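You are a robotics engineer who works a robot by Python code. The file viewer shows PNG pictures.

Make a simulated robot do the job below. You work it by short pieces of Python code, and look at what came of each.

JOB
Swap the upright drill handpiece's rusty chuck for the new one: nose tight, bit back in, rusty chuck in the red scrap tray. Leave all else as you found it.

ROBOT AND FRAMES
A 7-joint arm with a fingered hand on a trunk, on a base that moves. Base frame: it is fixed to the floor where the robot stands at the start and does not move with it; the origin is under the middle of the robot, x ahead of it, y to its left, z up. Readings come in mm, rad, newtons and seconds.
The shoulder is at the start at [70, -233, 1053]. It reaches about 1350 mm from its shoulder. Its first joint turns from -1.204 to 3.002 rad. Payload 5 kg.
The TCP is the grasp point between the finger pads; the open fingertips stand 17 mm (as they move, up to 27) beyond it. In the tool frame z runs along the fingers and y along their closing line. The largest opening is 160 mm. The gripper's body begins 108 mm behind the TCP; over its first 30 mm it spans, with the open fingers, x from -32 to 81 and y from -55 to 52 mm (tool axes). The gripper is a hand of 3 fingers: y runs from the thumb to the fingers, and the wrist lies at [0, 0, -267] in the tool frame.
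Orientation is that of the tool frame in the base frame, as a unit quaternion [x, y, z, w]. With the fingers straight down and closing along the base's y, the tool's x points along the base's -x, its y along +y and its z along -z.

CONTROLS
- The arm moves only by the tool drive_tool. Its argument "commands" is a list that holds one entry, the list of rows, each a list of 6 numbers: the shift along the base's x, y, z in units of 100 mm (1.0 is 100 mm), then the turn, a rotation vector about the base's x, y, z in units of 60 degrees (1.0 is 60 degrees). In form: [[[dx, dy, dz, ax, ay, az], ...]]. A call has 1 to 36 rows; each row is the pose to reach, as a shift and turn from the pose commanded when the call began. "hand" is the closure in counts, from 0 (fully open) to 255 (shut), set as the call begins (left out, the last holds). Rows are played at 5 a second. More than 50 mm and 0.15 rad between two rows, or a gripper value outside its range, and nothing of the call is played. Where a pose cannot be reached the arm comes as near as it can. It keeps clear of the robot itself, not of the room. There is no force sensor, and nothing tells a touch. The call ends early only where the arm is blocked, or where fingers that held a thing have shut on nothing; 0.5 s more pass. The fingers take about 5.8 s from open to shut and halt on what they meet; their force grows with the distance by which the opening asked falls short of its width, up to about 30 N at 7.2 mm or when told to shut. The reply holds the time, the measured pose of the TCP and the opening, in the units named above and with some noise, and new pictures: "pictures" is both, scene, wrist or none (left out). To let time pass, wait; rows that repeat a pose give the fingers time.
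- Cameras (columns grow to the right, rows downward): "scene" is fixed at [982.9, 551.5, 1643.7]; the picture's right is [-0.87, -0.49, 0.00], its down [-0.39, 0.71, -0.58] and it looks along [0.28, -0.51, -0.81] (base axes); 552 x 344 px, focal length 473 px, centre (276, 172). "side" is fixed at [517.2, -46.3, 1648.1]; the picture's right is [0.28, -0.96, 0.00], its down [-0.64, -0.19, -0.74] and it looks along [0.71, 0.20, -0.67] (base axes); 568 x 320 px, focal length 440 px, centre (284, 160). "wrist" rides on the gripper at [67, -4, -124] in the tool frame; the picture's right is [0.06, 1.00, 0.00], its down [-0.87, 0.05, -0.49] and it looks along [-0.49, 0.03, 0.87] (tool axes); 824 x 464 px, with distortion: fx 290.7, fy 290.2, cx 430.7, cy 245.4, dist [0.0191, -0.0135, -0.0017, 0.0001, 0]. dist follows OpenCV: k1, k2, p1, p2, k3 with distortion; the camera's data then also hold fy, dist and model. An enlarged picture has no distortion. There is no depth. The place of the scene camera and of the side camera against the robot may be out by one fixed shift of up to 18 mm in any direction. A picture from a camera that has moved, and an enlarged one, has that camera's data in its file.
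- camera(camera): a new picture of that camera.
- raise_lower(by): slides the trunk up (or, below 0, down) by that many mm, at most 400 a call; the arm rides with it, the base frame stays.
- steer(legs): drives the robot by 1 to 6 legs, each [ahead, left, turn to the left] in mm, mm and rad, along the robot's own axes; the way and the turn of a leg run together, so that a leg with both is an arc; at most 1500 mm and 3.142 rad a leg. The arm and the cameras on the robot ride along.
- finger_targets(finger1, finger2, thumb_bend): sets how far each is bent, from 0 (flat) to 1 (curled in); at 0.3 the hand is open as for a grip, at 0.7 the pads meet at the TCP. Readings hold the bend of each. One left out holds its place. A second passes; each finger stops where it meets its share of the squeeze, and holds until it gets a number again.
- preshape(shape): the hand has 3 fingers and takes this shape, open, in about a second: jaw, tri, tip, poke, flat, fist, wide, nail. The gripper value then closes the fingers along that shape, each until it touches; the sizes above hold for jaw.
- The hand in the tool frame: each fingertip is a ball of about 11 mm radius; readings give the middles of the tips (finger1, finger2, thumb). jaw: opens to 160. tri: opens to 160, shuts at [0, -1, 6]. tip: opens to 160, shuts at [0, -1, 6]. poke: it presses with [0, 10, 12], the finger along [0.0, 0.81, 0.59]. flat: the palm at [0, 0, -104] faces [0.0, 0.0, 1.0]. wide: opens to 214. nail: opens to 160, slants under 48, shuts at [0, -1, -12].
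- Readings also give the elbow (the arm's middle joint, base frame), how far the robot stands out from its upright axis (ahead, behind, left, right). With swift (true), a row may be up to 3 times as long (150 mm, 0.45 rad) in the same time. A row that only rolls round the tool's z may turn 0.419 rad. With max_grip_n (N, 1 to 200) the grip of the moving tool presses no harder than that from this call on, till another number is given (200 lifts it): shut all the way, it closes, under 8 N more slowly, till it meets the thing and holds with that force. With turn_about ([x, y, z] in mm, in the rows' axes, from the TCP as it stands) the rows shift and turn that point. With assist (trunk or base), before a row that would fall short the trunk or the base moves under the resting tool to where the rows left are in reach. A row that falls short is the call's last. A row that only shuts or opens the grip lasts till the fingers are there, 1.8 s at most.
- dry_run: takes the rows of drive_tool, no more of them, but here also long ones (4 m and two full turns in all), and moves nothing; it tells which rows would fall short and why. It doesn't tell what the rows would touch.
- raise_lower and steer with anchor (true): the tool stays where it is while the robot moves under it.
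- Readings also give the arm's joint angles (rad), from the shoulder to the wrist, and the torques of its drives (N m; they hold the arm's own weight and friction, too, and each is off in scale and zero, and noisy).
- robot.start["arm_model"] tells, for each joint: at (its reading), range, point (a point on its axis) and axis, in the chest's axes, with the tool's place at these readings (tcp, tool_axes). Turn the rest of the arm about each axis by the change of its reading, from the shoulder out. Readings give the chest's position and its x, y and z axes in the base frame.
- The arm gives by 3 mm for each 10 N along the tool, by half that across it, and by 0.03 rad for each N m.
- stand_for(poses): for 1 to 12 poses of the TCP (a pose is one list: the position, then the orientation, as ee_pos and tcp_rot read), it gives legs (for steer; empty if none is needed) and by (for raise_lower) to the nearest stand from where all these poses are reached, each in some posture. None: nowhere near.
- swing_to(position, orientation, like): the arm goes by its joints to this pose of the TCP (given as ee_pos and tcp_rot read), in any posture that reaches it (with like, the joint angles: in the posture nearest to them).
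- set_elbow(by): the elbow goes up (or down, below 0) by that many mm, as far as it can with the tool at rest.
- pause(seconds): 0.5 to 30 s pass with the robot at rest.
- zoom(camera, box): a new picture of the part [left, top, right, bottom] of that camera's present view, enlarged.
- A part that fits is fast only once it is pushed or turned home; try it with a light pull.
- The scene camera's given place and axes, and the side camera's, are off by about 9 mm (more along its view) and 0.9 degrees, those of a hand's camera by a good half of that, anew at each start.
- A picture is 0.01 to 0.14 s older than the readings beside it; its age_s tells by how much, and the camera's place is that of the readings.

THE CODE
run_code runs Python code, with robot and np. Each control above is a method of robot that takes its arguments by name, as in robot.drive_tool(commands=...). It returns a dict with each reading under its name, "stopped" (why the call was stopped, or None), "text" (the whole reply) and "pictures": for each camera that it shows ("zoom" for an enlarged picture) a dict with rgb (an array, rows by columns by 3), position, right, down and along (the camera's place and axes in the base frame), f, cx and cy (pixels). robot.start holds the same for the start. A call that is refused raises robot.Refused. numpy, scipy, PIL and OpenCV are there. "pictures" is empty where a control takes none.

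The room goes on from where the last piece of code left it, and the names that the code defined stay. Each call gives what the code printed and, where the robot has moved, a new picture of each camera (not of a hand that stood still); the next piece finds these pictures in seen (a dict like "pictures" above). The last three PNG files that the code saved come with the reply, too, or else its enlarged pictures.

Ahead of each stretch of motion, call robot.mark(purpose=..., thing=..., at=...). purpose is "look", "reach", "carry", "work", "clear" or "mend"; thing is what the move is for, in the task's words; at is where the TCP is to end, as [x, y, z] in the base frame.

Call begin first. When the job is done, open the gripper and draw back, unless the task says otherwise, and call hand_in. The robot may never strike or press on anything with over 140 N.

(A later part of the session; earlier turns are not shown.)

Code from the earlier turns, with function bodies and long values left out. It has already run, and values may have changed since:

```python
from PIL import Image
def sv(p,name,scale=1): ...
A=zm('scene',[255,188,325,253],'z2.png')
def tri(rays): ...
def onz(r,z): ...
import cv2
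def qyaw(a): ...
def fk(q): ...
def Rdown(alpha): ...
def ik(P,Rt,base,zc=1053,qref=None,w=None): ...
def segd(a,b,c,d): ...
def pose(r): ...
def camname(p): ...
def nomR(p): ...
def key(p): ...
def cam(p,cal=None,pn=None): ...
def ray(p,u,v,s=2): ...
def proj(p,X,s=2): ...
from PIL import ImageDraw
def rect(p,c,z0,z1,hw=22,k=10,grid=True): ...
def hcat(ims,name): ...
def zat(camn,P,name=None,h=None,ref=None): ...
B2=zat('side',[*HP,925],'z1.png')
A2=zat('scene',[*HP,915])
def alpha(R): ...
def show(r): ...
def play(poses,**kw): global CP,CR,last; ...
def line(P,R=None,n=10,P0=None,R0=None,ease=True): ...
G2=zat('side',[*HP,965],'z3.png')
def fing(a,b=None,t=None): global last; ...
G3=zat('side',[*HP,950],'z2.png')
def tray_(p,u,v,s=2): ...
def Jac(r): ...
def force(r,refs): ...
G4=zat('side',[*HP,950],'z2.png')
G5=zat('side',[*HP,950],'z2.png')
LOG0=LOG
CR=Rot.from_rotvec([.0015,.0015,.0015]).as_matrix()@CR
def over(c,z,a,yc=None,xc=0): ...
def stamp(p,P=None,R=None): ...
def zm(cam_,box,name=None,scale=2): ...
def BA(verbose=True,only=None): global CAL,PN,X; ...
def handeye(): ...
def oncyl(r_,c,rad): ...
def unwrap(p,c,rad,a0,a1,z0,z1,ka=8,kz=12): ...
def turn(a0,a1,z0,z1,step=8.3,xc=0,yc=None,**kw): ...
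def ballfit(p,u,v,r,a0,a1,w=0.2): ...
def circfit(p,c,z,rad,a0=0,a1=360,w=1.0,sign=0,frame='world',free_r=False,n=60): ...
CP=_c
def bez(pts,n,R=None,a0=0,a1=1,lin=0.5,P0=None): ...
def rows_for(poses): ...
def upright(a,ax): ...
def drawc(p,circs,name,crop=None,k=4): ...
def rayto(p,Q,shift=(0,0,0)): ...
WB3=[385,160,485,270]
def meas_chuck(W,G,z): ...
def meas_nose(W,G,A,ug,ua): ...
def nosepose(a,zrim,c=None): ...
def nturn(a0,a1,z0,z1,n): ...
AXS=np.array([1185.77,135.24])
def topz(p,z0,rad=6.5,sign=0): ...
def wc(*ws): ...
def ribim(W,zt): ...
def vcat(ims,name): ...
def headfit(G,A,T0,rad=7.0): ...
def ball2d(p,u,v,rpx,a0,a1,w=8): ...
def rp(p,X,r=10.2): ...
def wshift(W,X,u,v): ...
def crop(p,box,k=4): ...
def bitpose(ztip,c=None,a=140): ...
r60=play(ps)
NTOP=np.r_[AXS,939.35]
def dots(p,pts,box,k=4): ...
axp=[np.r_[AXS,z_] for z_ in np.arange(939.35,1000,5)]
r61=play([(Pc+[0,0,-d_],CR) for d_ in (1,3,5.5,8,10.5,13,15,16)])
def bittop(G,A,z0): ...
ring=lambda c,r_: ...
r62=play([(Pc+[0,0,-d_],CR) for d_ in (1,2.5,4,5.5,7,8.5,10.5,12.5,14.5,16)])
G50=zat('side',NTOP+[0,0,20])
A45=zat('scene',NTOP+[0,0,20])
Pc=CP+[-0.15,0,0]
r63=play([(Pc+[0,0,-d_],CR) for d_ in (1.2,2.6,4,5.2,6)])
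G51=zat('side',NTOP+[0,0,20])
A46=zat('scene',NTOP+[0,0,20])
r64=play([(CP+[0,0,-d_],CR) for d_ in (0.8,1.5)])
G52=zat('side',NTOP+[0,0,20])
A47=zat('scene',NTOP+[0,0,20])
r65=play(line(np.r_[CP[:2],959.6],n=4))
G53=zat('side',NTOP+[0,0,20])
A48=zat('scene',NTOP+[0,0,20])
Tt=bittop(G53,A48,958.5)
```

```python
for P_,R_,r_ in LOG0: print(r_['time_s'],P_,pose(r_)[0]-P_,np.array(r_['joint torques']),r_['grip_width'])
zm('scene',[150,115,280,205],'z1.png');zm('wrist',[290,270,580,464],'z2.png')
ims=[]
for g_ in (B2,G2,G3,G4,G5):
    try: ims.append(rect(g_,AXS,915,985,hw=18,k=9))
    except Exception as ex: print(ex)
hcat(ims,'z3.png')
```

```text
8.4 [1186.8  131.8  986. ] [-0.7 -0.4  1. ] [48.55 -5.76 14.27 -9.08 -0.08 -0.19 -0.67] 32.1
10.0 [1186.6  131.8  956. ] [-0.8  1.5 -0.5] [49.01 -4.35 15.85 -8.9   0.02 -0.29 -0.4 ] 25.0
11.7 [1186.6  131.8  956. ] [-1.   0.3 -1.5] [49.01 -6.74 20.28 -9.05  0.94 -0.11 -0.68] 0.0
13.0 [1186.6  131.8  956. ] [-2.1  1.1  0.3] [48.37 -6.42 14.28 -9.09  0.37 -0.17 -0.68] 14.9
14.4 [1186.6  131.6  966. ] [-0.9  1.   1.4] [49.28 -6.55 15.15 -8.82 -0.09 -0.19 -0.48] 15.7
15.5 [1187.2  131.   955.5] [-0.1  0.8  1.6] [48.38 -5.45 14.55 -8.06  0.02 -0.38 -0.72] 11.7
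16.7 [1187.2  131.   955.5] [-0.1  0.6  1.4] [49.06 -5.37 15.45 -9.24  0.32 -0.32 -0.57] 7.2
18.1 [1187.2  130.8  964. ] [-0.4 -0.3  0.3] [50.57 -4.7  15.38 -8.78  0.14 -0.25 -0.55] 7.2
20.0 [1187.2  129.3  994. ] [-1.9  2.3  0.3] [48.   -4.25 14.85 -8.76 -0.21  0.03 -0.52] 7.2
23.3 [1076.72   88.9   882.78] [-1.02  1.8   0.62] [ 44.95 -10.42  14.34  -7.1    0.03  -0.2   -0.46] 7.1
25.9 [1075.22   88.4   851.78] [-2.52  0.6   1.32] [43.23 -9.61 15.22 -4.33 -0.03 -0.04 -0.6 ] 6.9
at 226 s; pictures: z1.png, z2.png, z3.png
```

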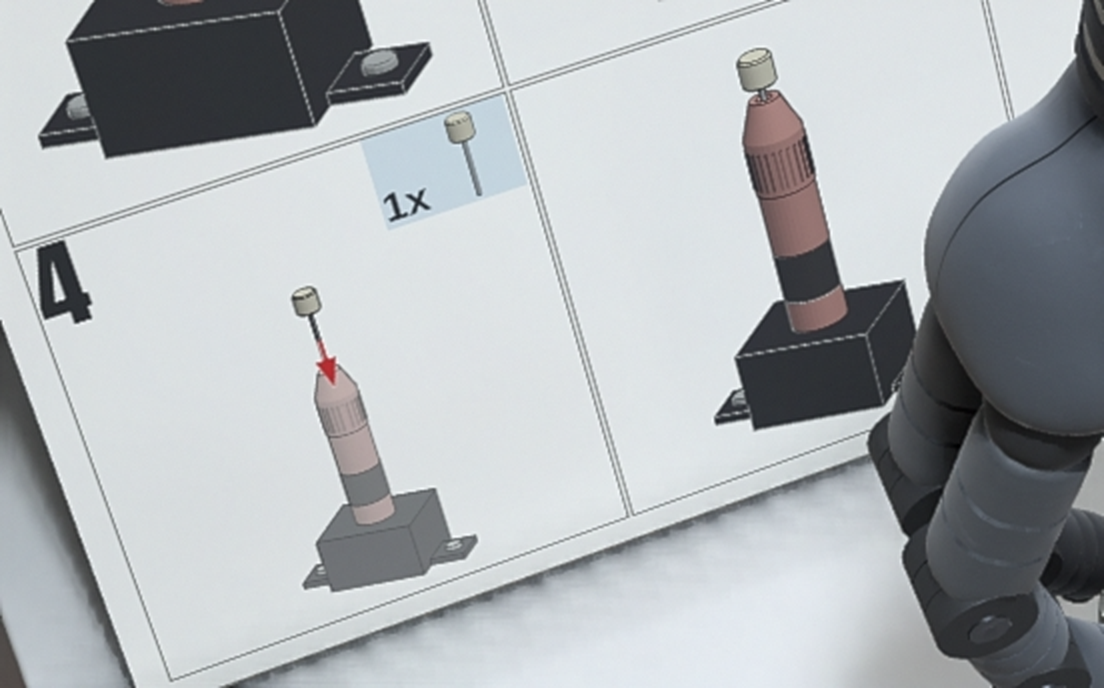

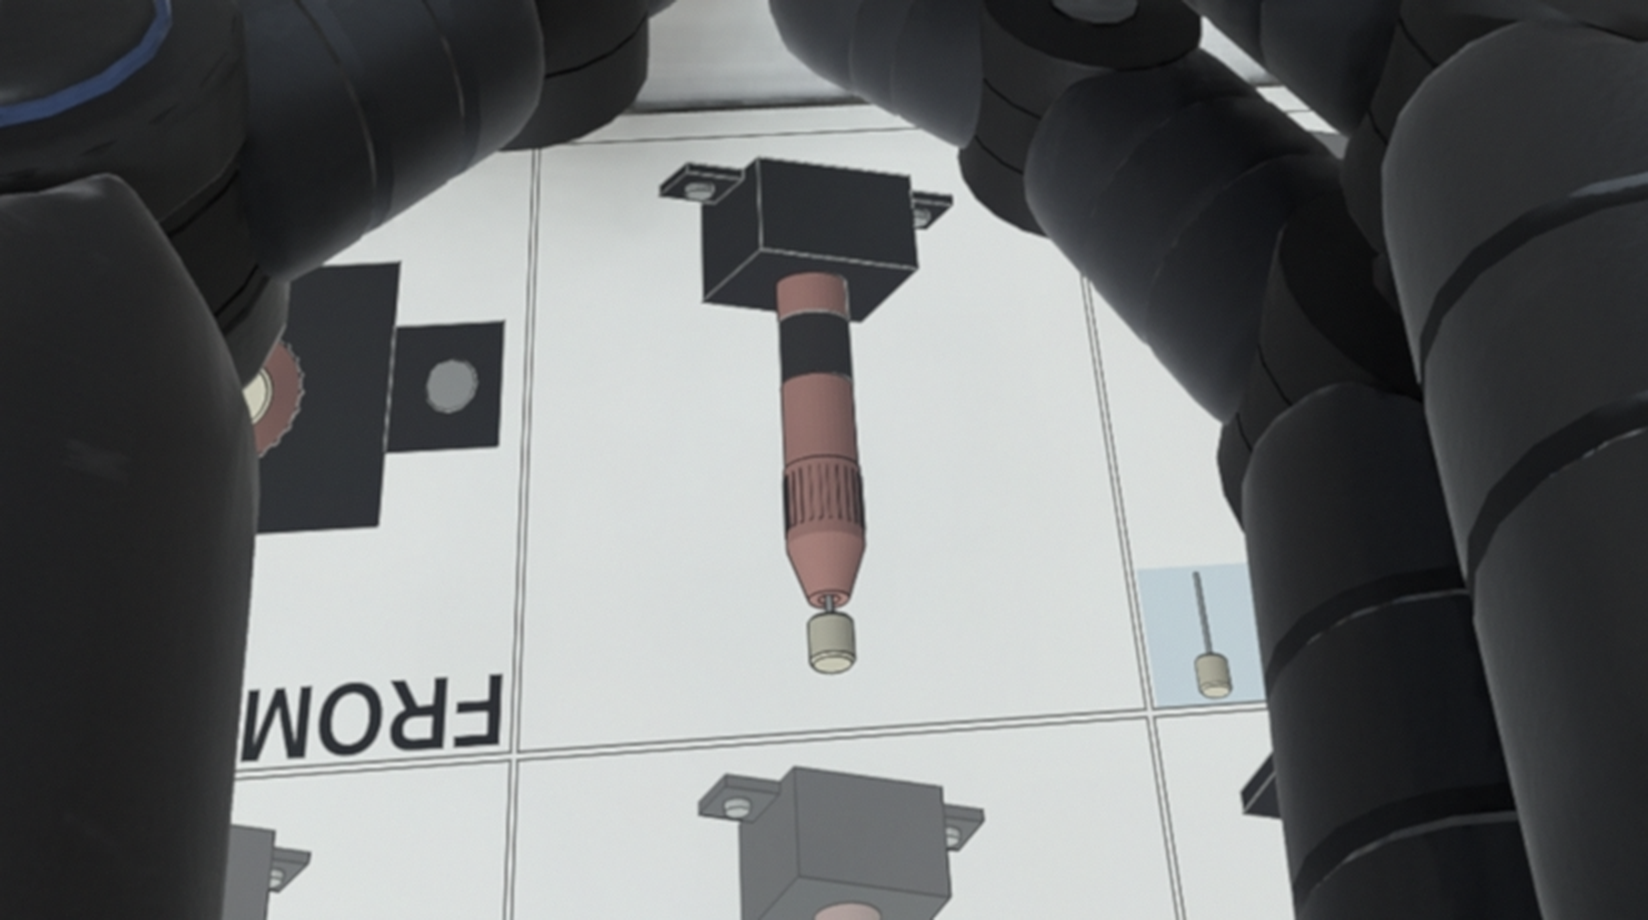

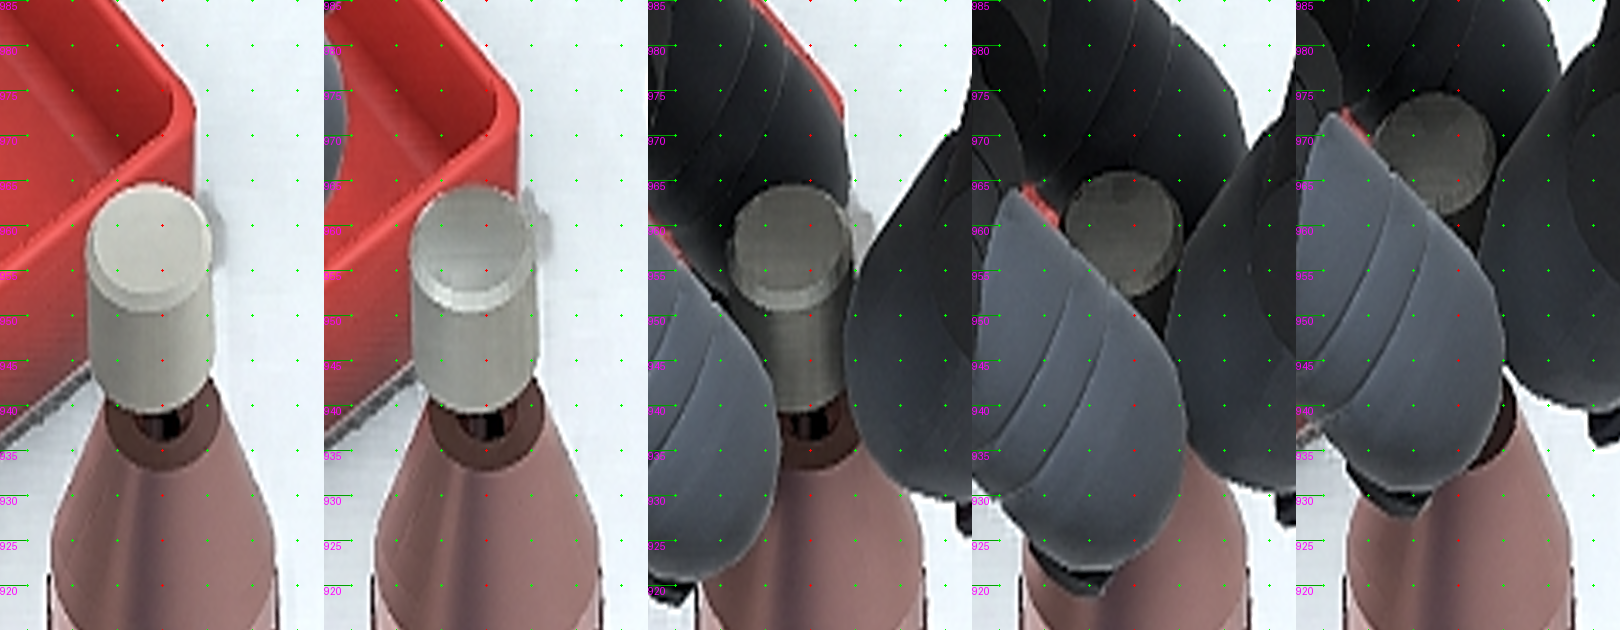

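```python
Ws=zm('wrist',[290,270,580,464]);Wz=zm('wrist',[400,325,470,420])
src=np.array([[537,149],[1073,126],[1149,713],[515,754]],float)
def nrm(p,uv): return np.c_[(uv[:,0]/2-p['cx'])/p['f'],(uv[:,1]/2-p['cy'])/p['f']]
Hm=cv2.getPerspectiveTransform(np.float32([[1000,1000],[0,1000],[0,0],[1000,0]]),np.float32(nrm(Ws,src)*1000))
xs,ys=np.meshgrid(np.arange(400,600,0.4),np.arange(80,560,0.4))
q_=np.stack([xs,ys,np.ones_like(xs)],-1)@Hm.T;q_=q_[...,:2]/q_[...,2:]/1000
print(np.array(Ws['along'])-np.array(Wz['along']))
im=cv2.remap(np.asarray(Wz['rgb']).astype(np.uint8),(q_[...,0]*Wz['f']+Wz['cx']-.5).astype(np.float32),(q_[...,1]*Wz['f']+Wz['cy']-.5).astype(np.float32),cv2.INTER_CUBIC)
im=Image.fromarray(im);dr=ImageDraw.Draw(im)
for y_ in range(0,1200,50): dr.line([0,y_,60,y_],fill=(0,150,0));dr.text((2,y_),str(y_),fill=(255,0,0))
im.save('z1.png')
```

```text
[0. 0. 0.]
at 226 s; pictures: z1.png
```

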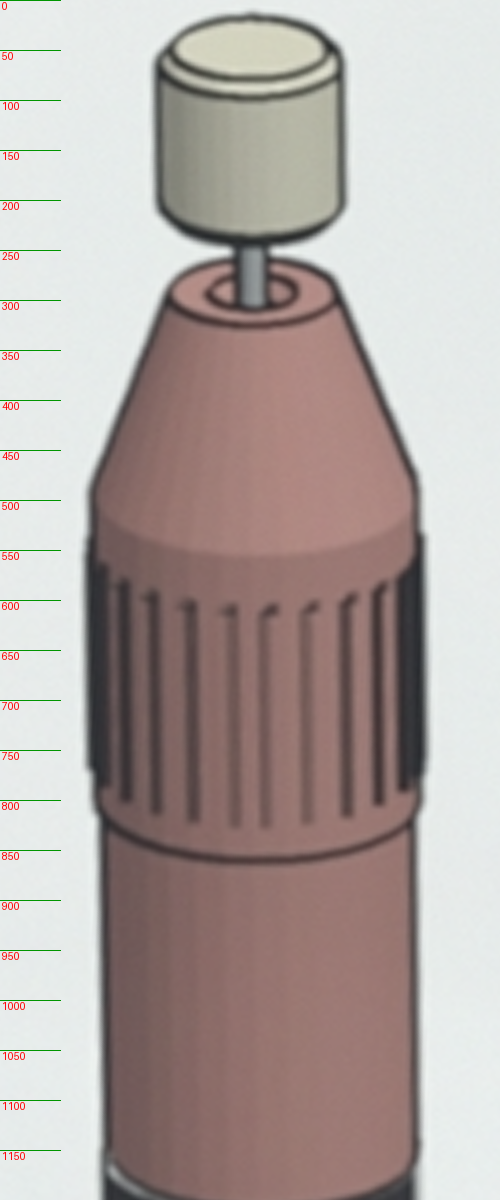

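```python
Pc=np.r_[CP[:2]+[-0.4,0.4],0]
robot.mark(purpose='work',thing='bit',at=[float(Pc[0]),float(Pc[1]),955.0])
r66=play([(Pc+[0,0,z_],CR) for z_ in (963,969,974,975.5,974,971,967,963,960,957.5,956,955.0)])
W67=zm('wrist',WB3,'z1.png');G54=zat('side',NTOP+[0,0,20],'z2.png');A49=zat('scene',NTOP+[0,0,20])
Tt=bittop(G54,A49,958);print(force(r66,[r60,r61,r62]))
hcat([rect(B2,AXS,915,975),rect(G54,AXS,915,975),rect(A49,AXS,915,975)],'z3.png')
```

```text
t 228.8 stop None pos [1187.   131.6  956.9] err [-0.37  0.38  1.9 ] rot err [3.71 1.07 4.16] a 140.2 w 1.5
  tips [[14.7, 8.9, 5.2], [-14.9, 3.8, 4.1], [0.4, -12.4, 3.4]] q [ 2.34  0.52 -2.08  1.92 -1.21  0.52  2.04] tq [46.34 -6.49 15.51 -9.05  0.64 -1.57 -0.48] elb [911.9, -229.0, 1389.6] chest 1053.1
ring [ 2.4   0.38 18.14] 957.493978404352 [0.17 0.17] 0.20616209293232268 0.13130777227381651
[ 4.43  0.53 -3.21]
at 229 s; pictures: scene, wrist, side, z1.png, z2.png, z3.png
```

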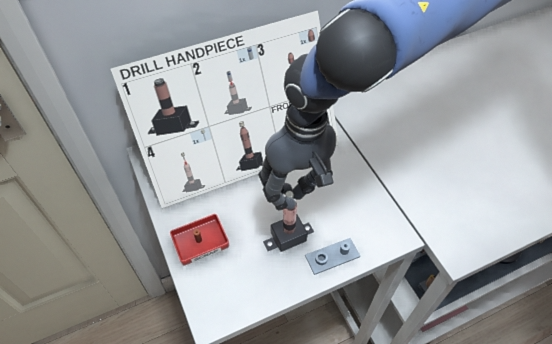

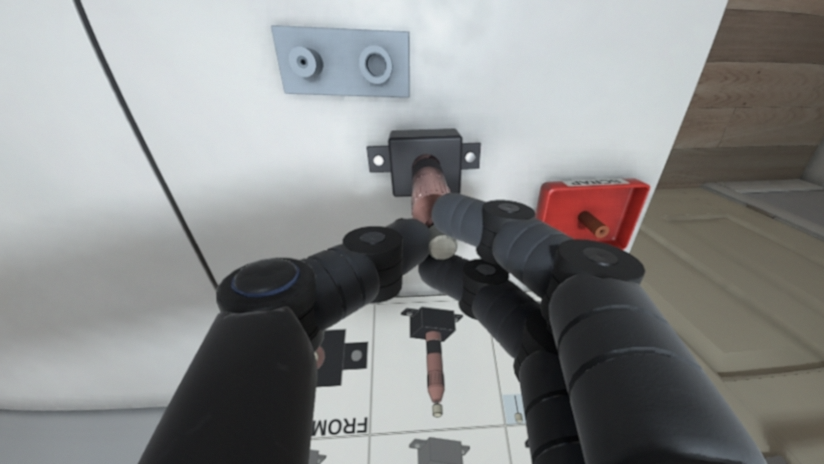

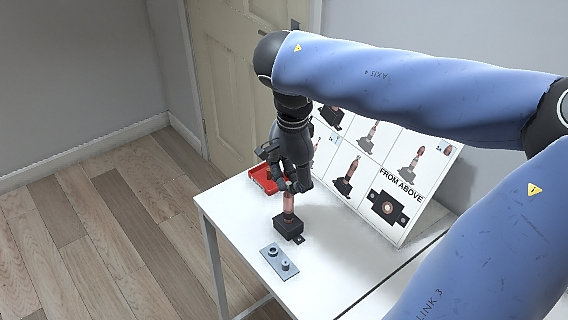

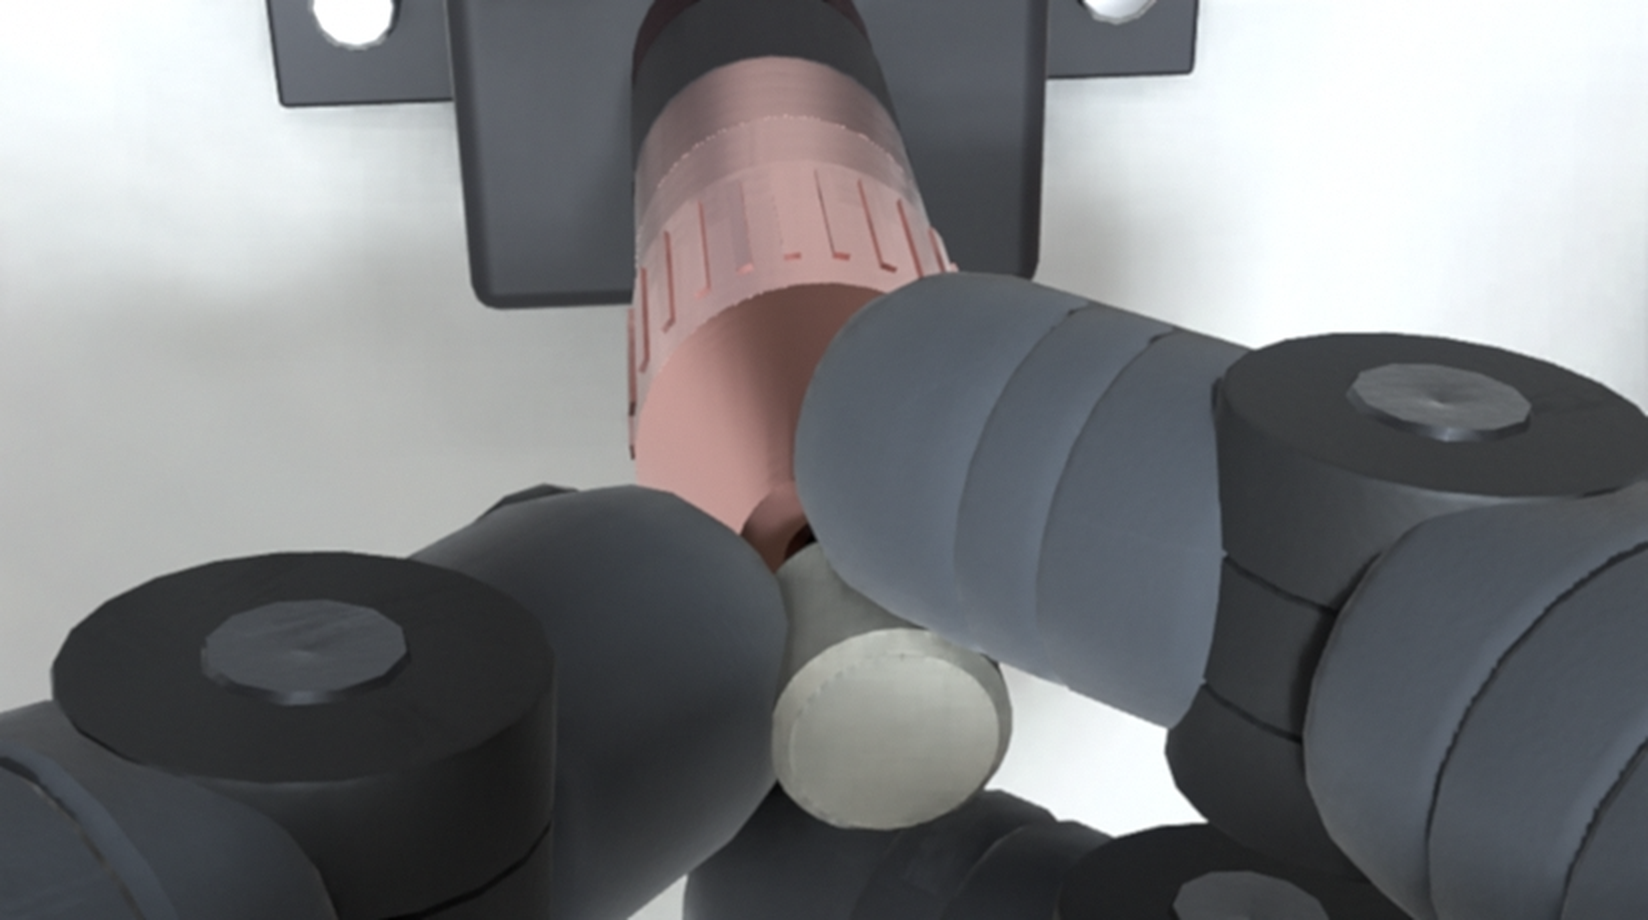

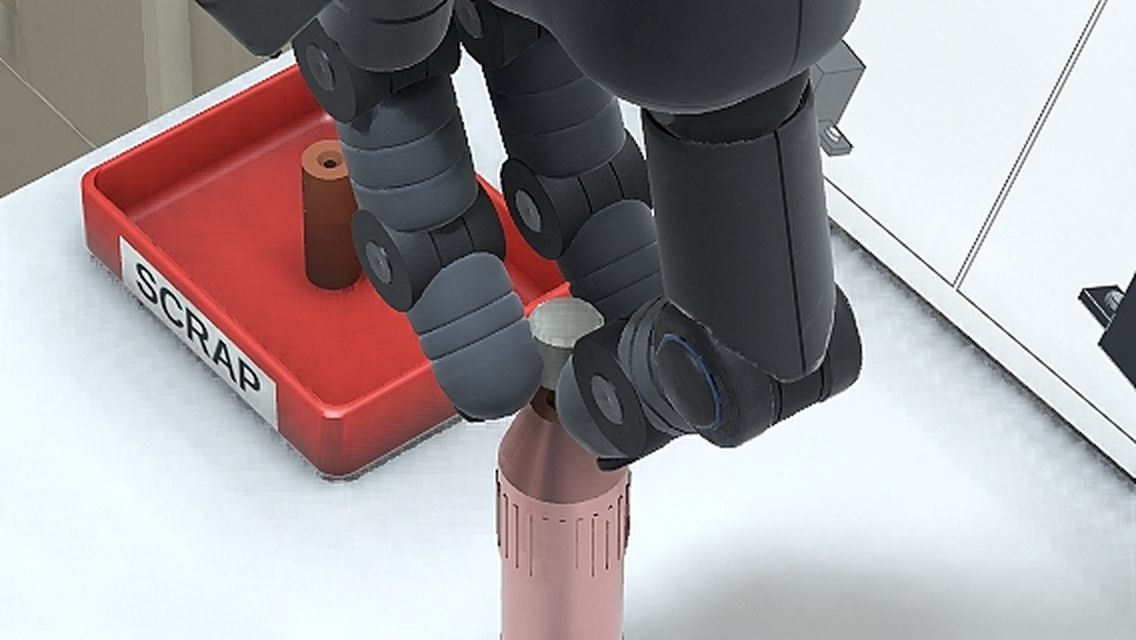

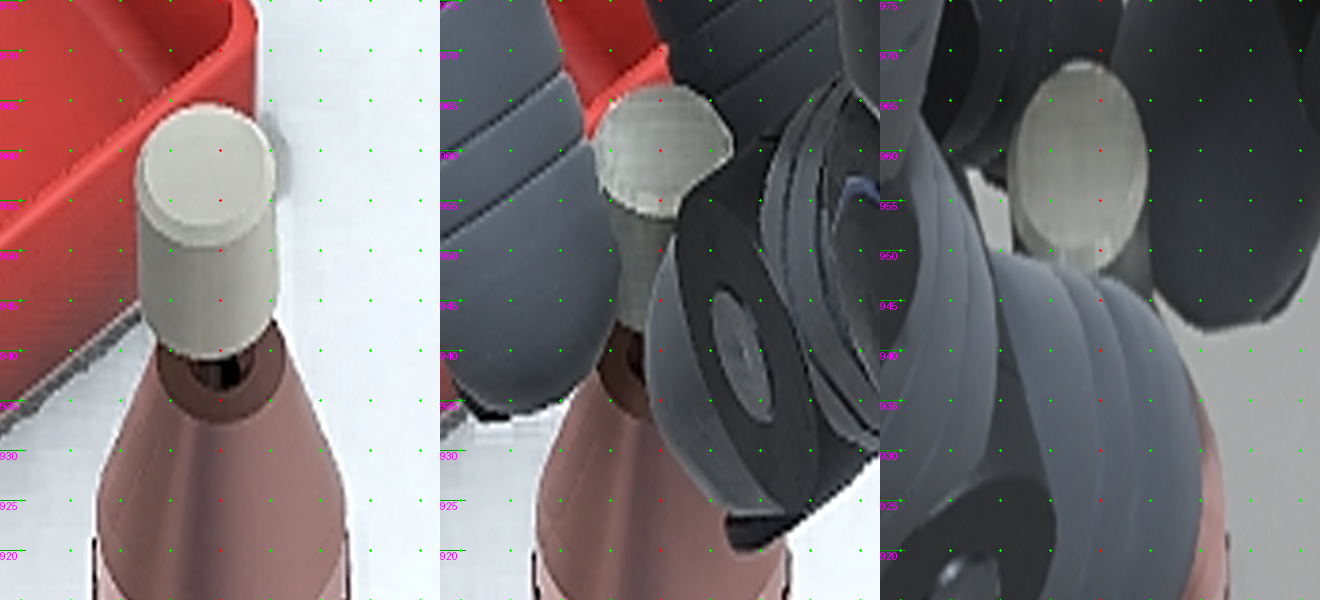

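```python
r67=play(line(CP+[-3.3,-0.3,-0.7],n=3))
W68=zm('wrist',WB3,'z1.png');G55=zat('side',NTOP+[0,0,20]);A50=zat('scene',NTOP+[0,0,20])
Tt=bittop(G55,A50,958);print(force(r67,[r60,r61,r62]))
hcat([rect(B2,AXS,915,975),rect(G55,AXS,915,975),rect(A50,AXS,915,975)],'z3.png')
```

```text
t 229.5 stop None pos [1184.4  131.3  955.4] err [0.33 0.38 1.1 ] rot err [3.71 1.07 4.16] a 140.2 w 1.1
  tips [[14.7, 8.9, 5.2], [-14.9, 3.8, 4.1], [0.7, -11.4, 4.8]] q [ 2.34  0.53 -2.08  1.93 -1.21  0.52  2.05] tq [46.43 -6.83 14.73 -8.21 -0.09 -0.46 -0.55] elb [907.4, -234.7, 1391.4] chest 1052.6
ring [ 1.78  0.14 18.  ] 957.3529678319849 [0.08 0.08] 0.11334165775774308 0.16580250110088812
[ 0.16 -0.93 -1.29]
at 230 s; pictures: scene, wrist, side, z1.png, z3.png
```

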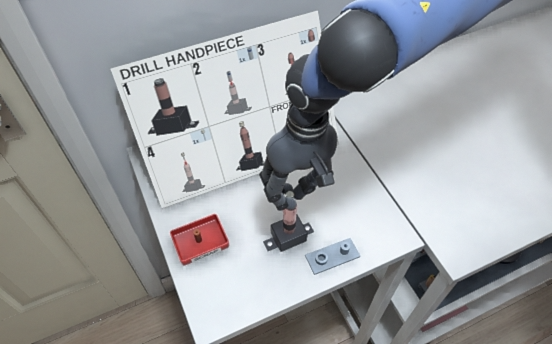

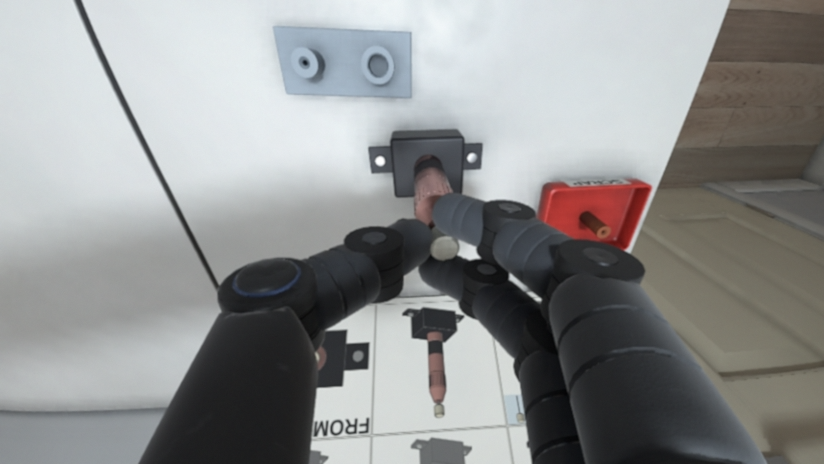

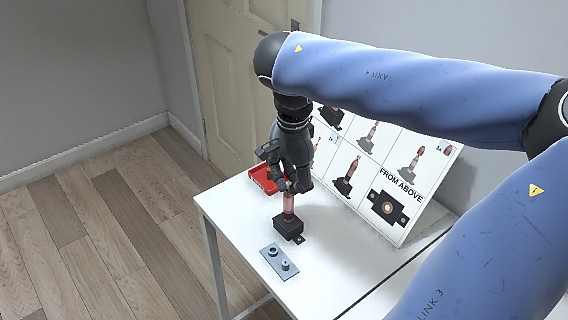

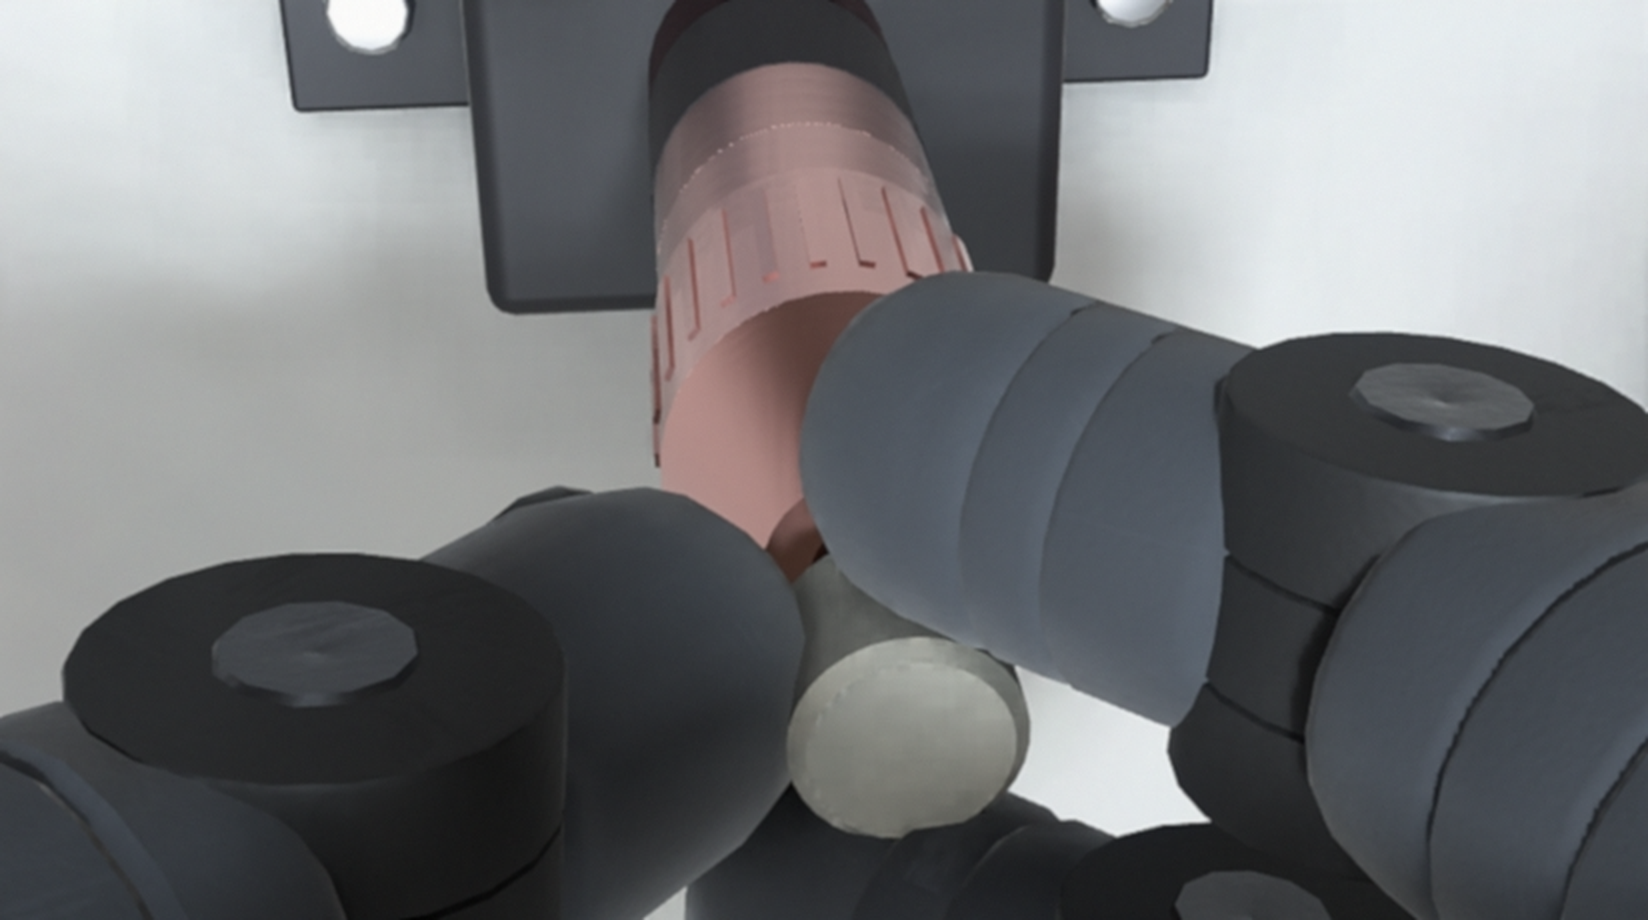

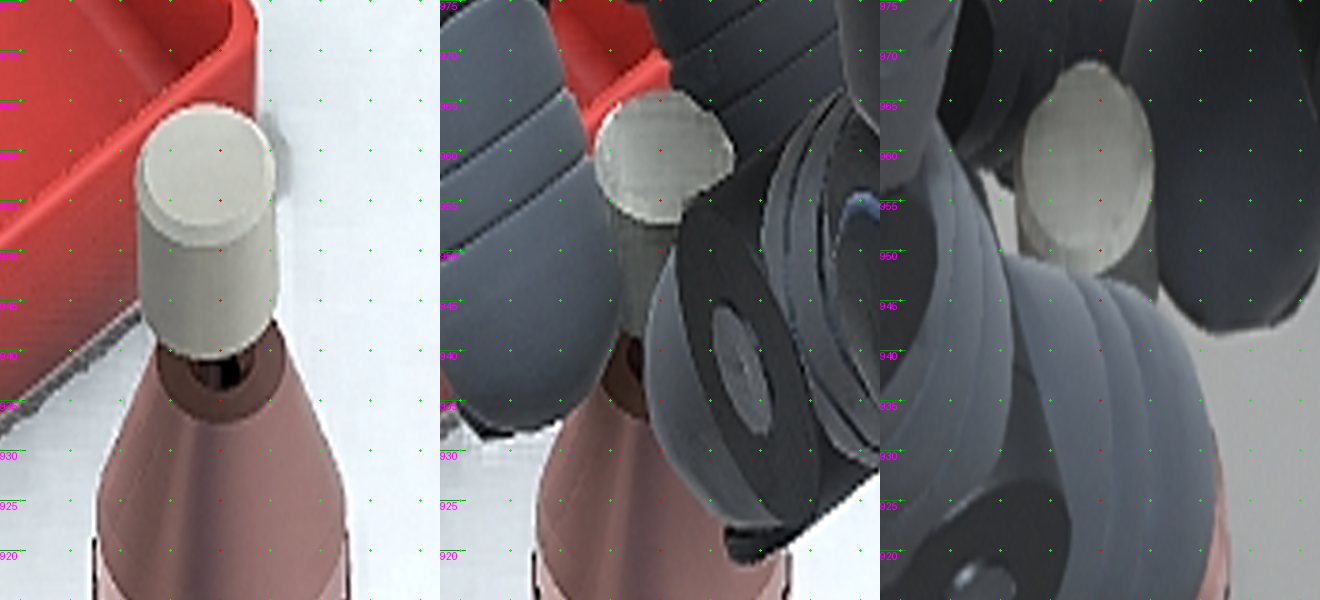

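```python
d_=CR@[-2.5,2.5,0];d_[2]=0.8
robot.mark(purpose='clear',thing='bit',at=[float(x) for x in CP+d_+[0,0,45]])
r68=play([(CP+d_*s_,CR) for s_ in (0.15,0.4,0.7,0.9,1,1)],hand=200)
G56=zat('side',NTOP+[0,0,20]);A51=zat('scene',NTOP+[0,0,20]);Tt=bittop(G56,A51,958)
if r68['grip_width']>24:
    r69=play(line(CP+[0,0,45],n=6),hand=170)
W69=zm('wrist',WB3,'z1.png');G57=zat('side',NTOP+[0,0,20],'z2.png');A52=zat('scene',NTOP+[0,0,20])
Tt=bittop(G57,A52,958)
hcat([rect(B2,AXS,885,975),rect(G57,AXS,885,975),rect(A,AXS,885,975),rect(A52,AXS,885,975)],'z3.png')
```

```text
t 231.7 stop None pos [1188.7  129.8  955.1] err [ 1.11 -1.42  0.  ] rot err [ 4.9  -1.49  4.16] a 140.2 w 35.8
  tips [[15.4, 28.0, 6.4], [-15.3, 27.2, 5.5], [0.3, -29.0, 5.1]] q [ 2.34  0.52 -2.08  1.92 -1.21  0.52  2.04] tq [48.42 -6.66 15.51 -6.81  0.05 -0.34 -0.68] elb [910.5, -232.2, 1389.4] chest 1052.6
ring [ 1.79 -0.63 17.99] 957.3437429277789 [0.1 0.1] 0.19191565420187517 0.14955226506876818
t 233.2 stop None pos [1186.9  130.4  999.6] err [-0.69 -0.82 -0.5 ] rot err [ 4.9  -1.49  4.16] a 140.2 w 53.3
  tips [[15.0, 36.8, 5.5], [-14.7, 36.6, 5.4], [-0.6, -37.9, 4.5]] q [ 2.4   0.51 -2.08  1.88 -1.24  0.58  2.01] tq [46.55 -7.31 14.84 -8.18  0.07 -0.22 -0.64] elb [892.6, -229.7, 1408.9] chest 1052.1
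ring [ 1.79 -0.57 17.87] 957.2159359192598 [0.12 0.12] 0.14195577177701812 0.1043898099425915
at 233 s; pictures: scene, wrist, side, z1.png, z2.png, z3.png
```

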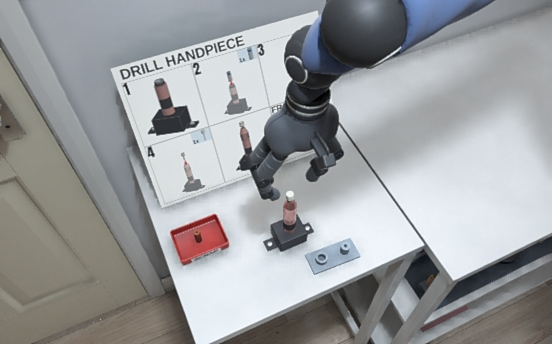

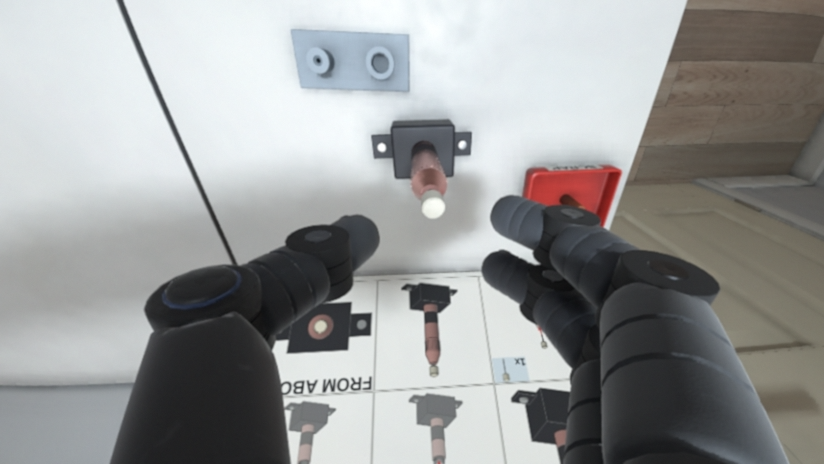

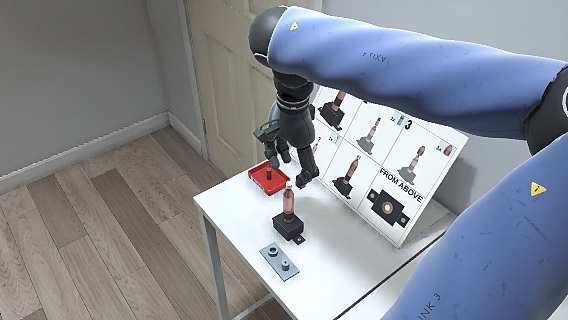

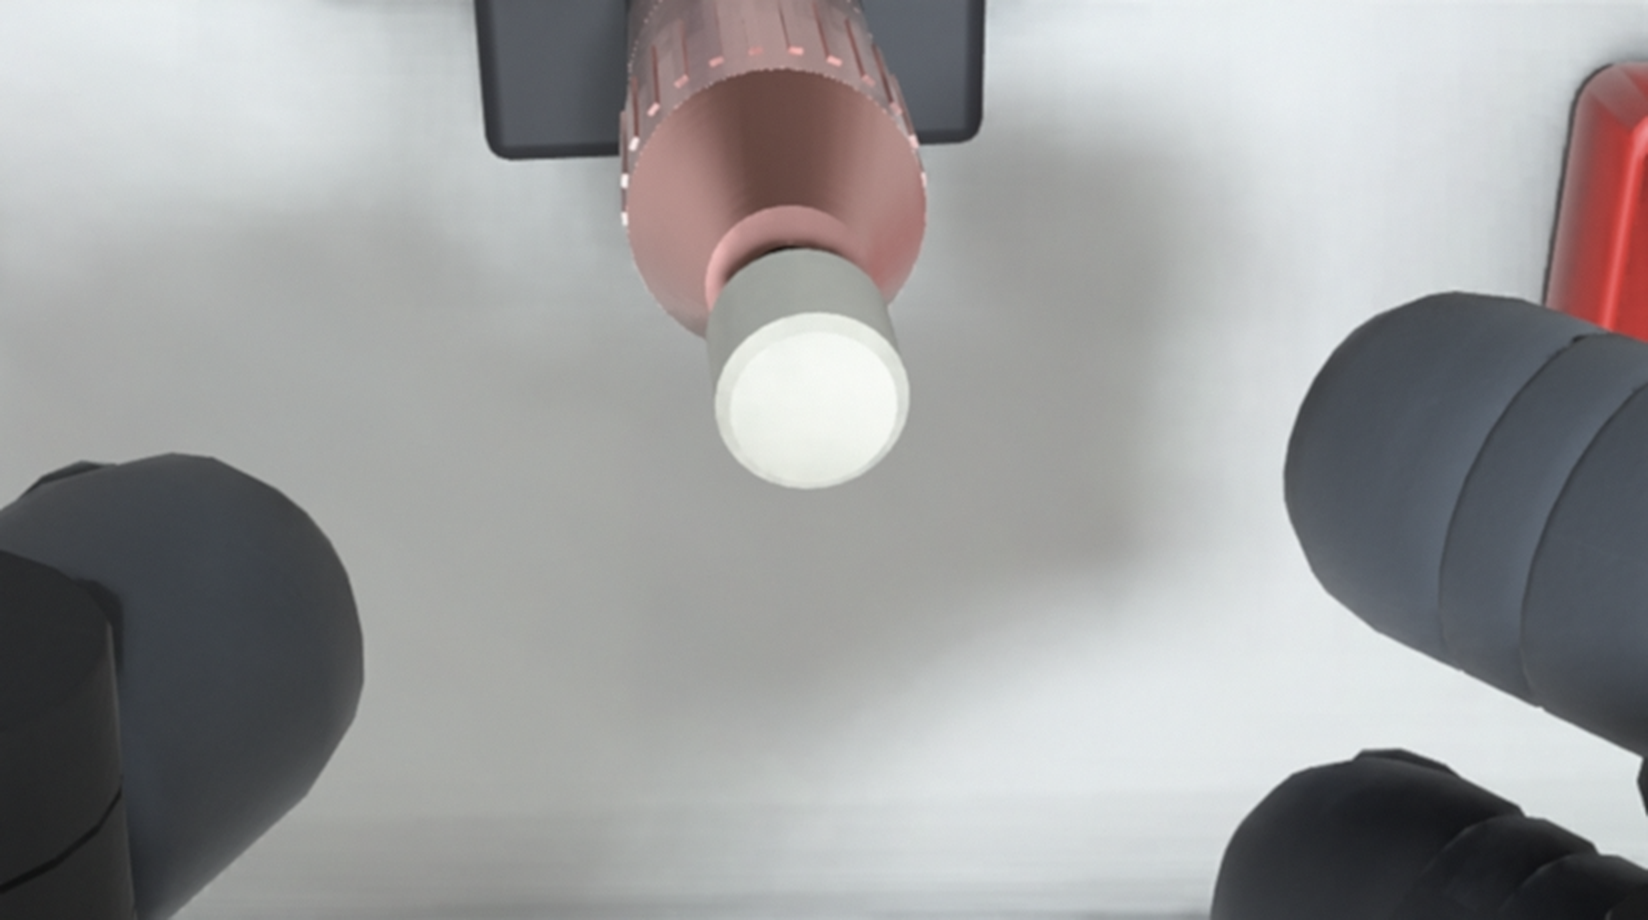

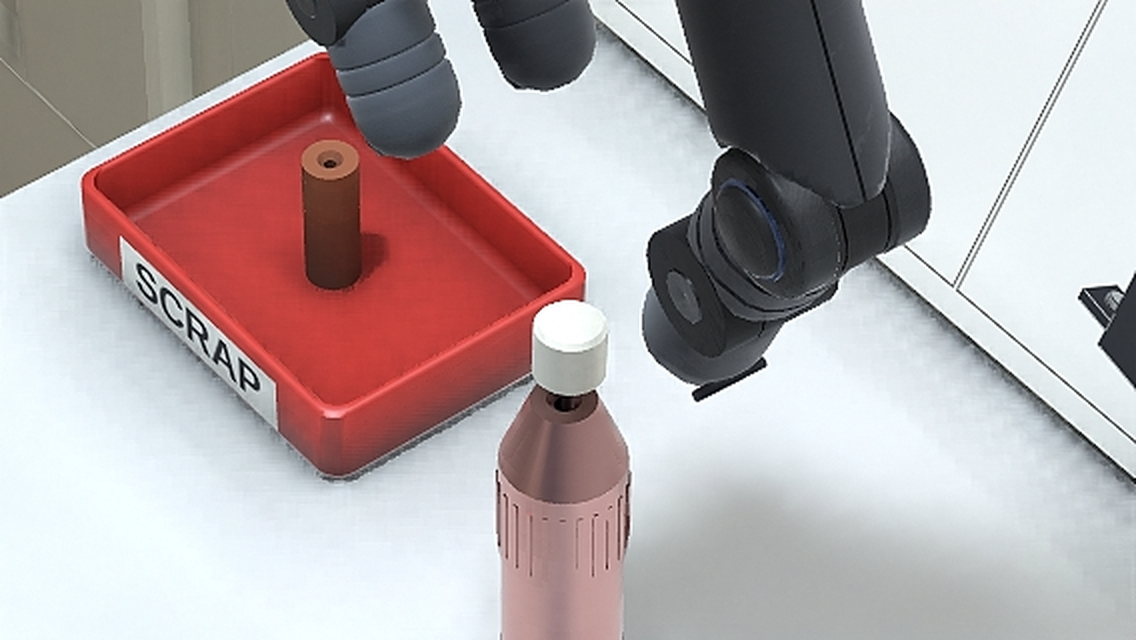

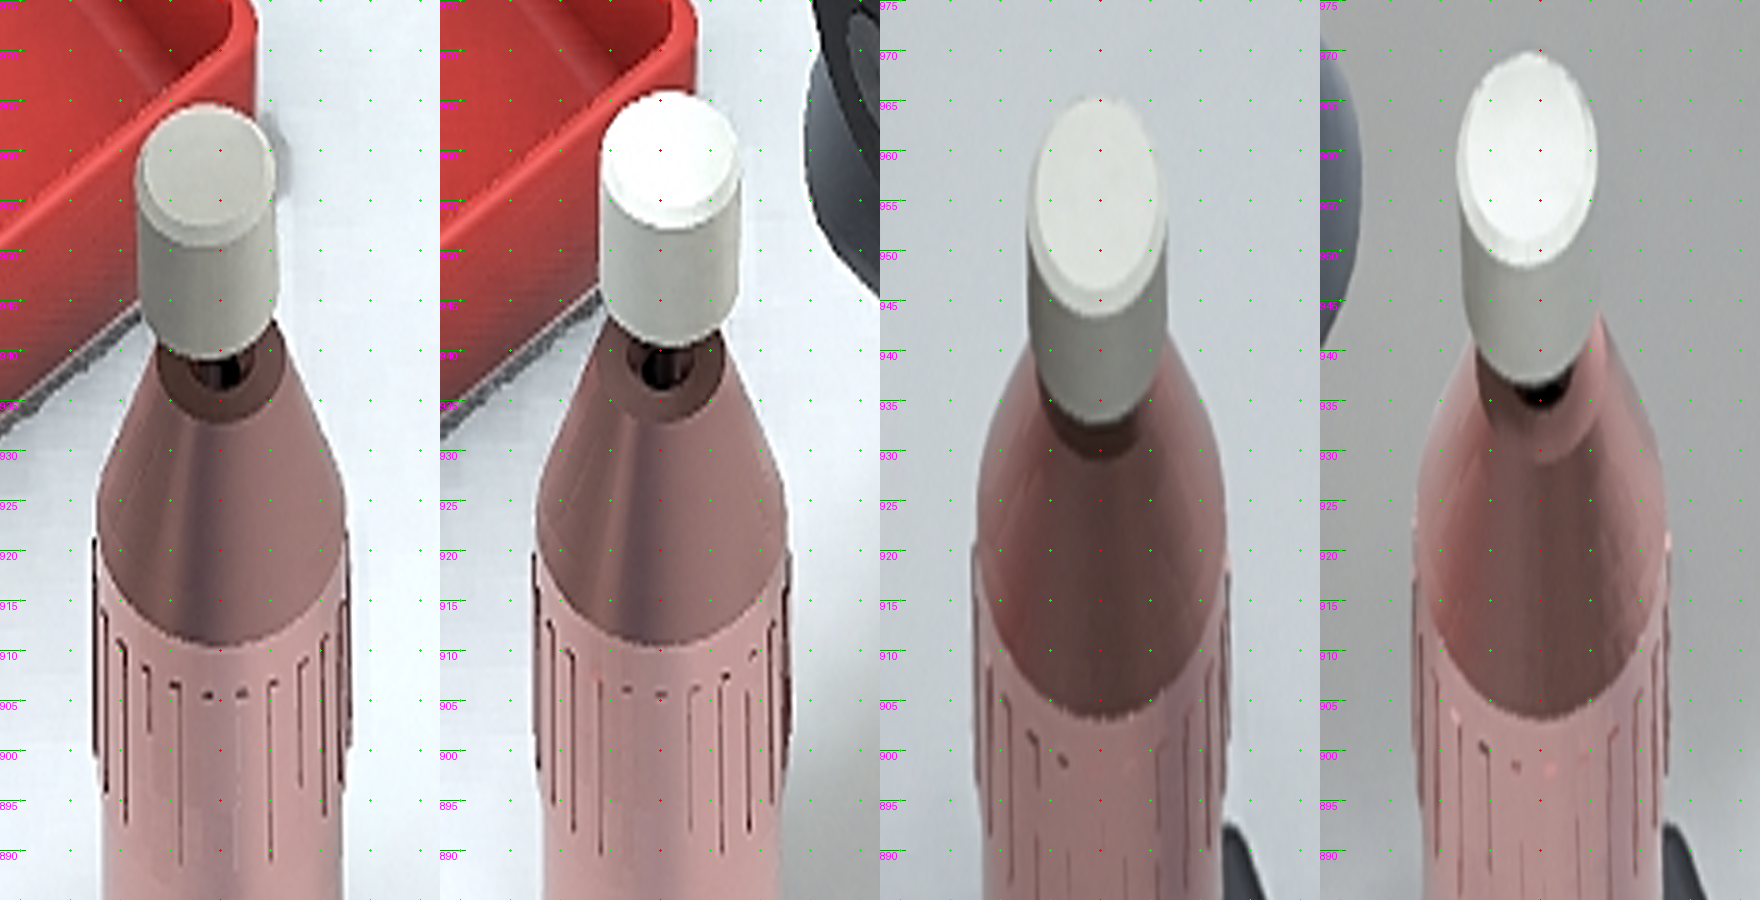

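```python
Pe=np.array([1080.,30.,1110.])
robot.mark(purpose='clear',thing='drill handpiece',at=[float(x) for x in Pe])
ps=bez([CP+[0,0,70],Pe],11,R=Rdown(140))
print(robot.dry_run(commands=[rows_for(ps)])['text'][:100])
r70=play(ps,hand=0)
Sf=robot.camera(camera='scene')['pictures']['scene']
vcat([Image.fromarray(np.asarray(p_['rgb']).astype(np.uint8)).resize((1104,688),Image.LANCZOS) for p_ in (robot.start['pictures']['scene'],Sf)],'z1.png')
Af=zm('scene',[160,170,380,300],'z2.png')
A53=zat('scene',NTOP+[0,0,20],'z3.png');print(circfit(A53,Tt,Tt[2],7,100,420,w=1.2),circfit(A52,Tt,Tt[2],7,100,420,w=1.2))
```

```text
every row is in reach
fingertips at the last pose, as now bent (base frame): [[1092.0, 68.0, 1104.0]
t 235.8 stop None pos [1081.7   29.8 1110.1] err [ 1.7 -0.2  0.1] rot err [ 4.44  0.51 -2.32] a 139.9 w 159.3
  tips [[15.3, 90.4, 6.2], [-15.0, 91.2, 7.1], [-0.1, -91.5, 4.7]] q [ 2.72  0.6  -2.25  1.98 -1.32  0.85  1.87] tq [ 35.31 -14.3   12.87  -9.99  -0.07  -0.25  -0.71] elb [753.3, -279.3, 1480.1] chest 1052.4
[1187.57  134.78    7.      0.16] [1187.46  134.77    7.      0.1 ]
at 236 s; pictures: scene, wrist, side, z1.png, z2.png, z3.png
```

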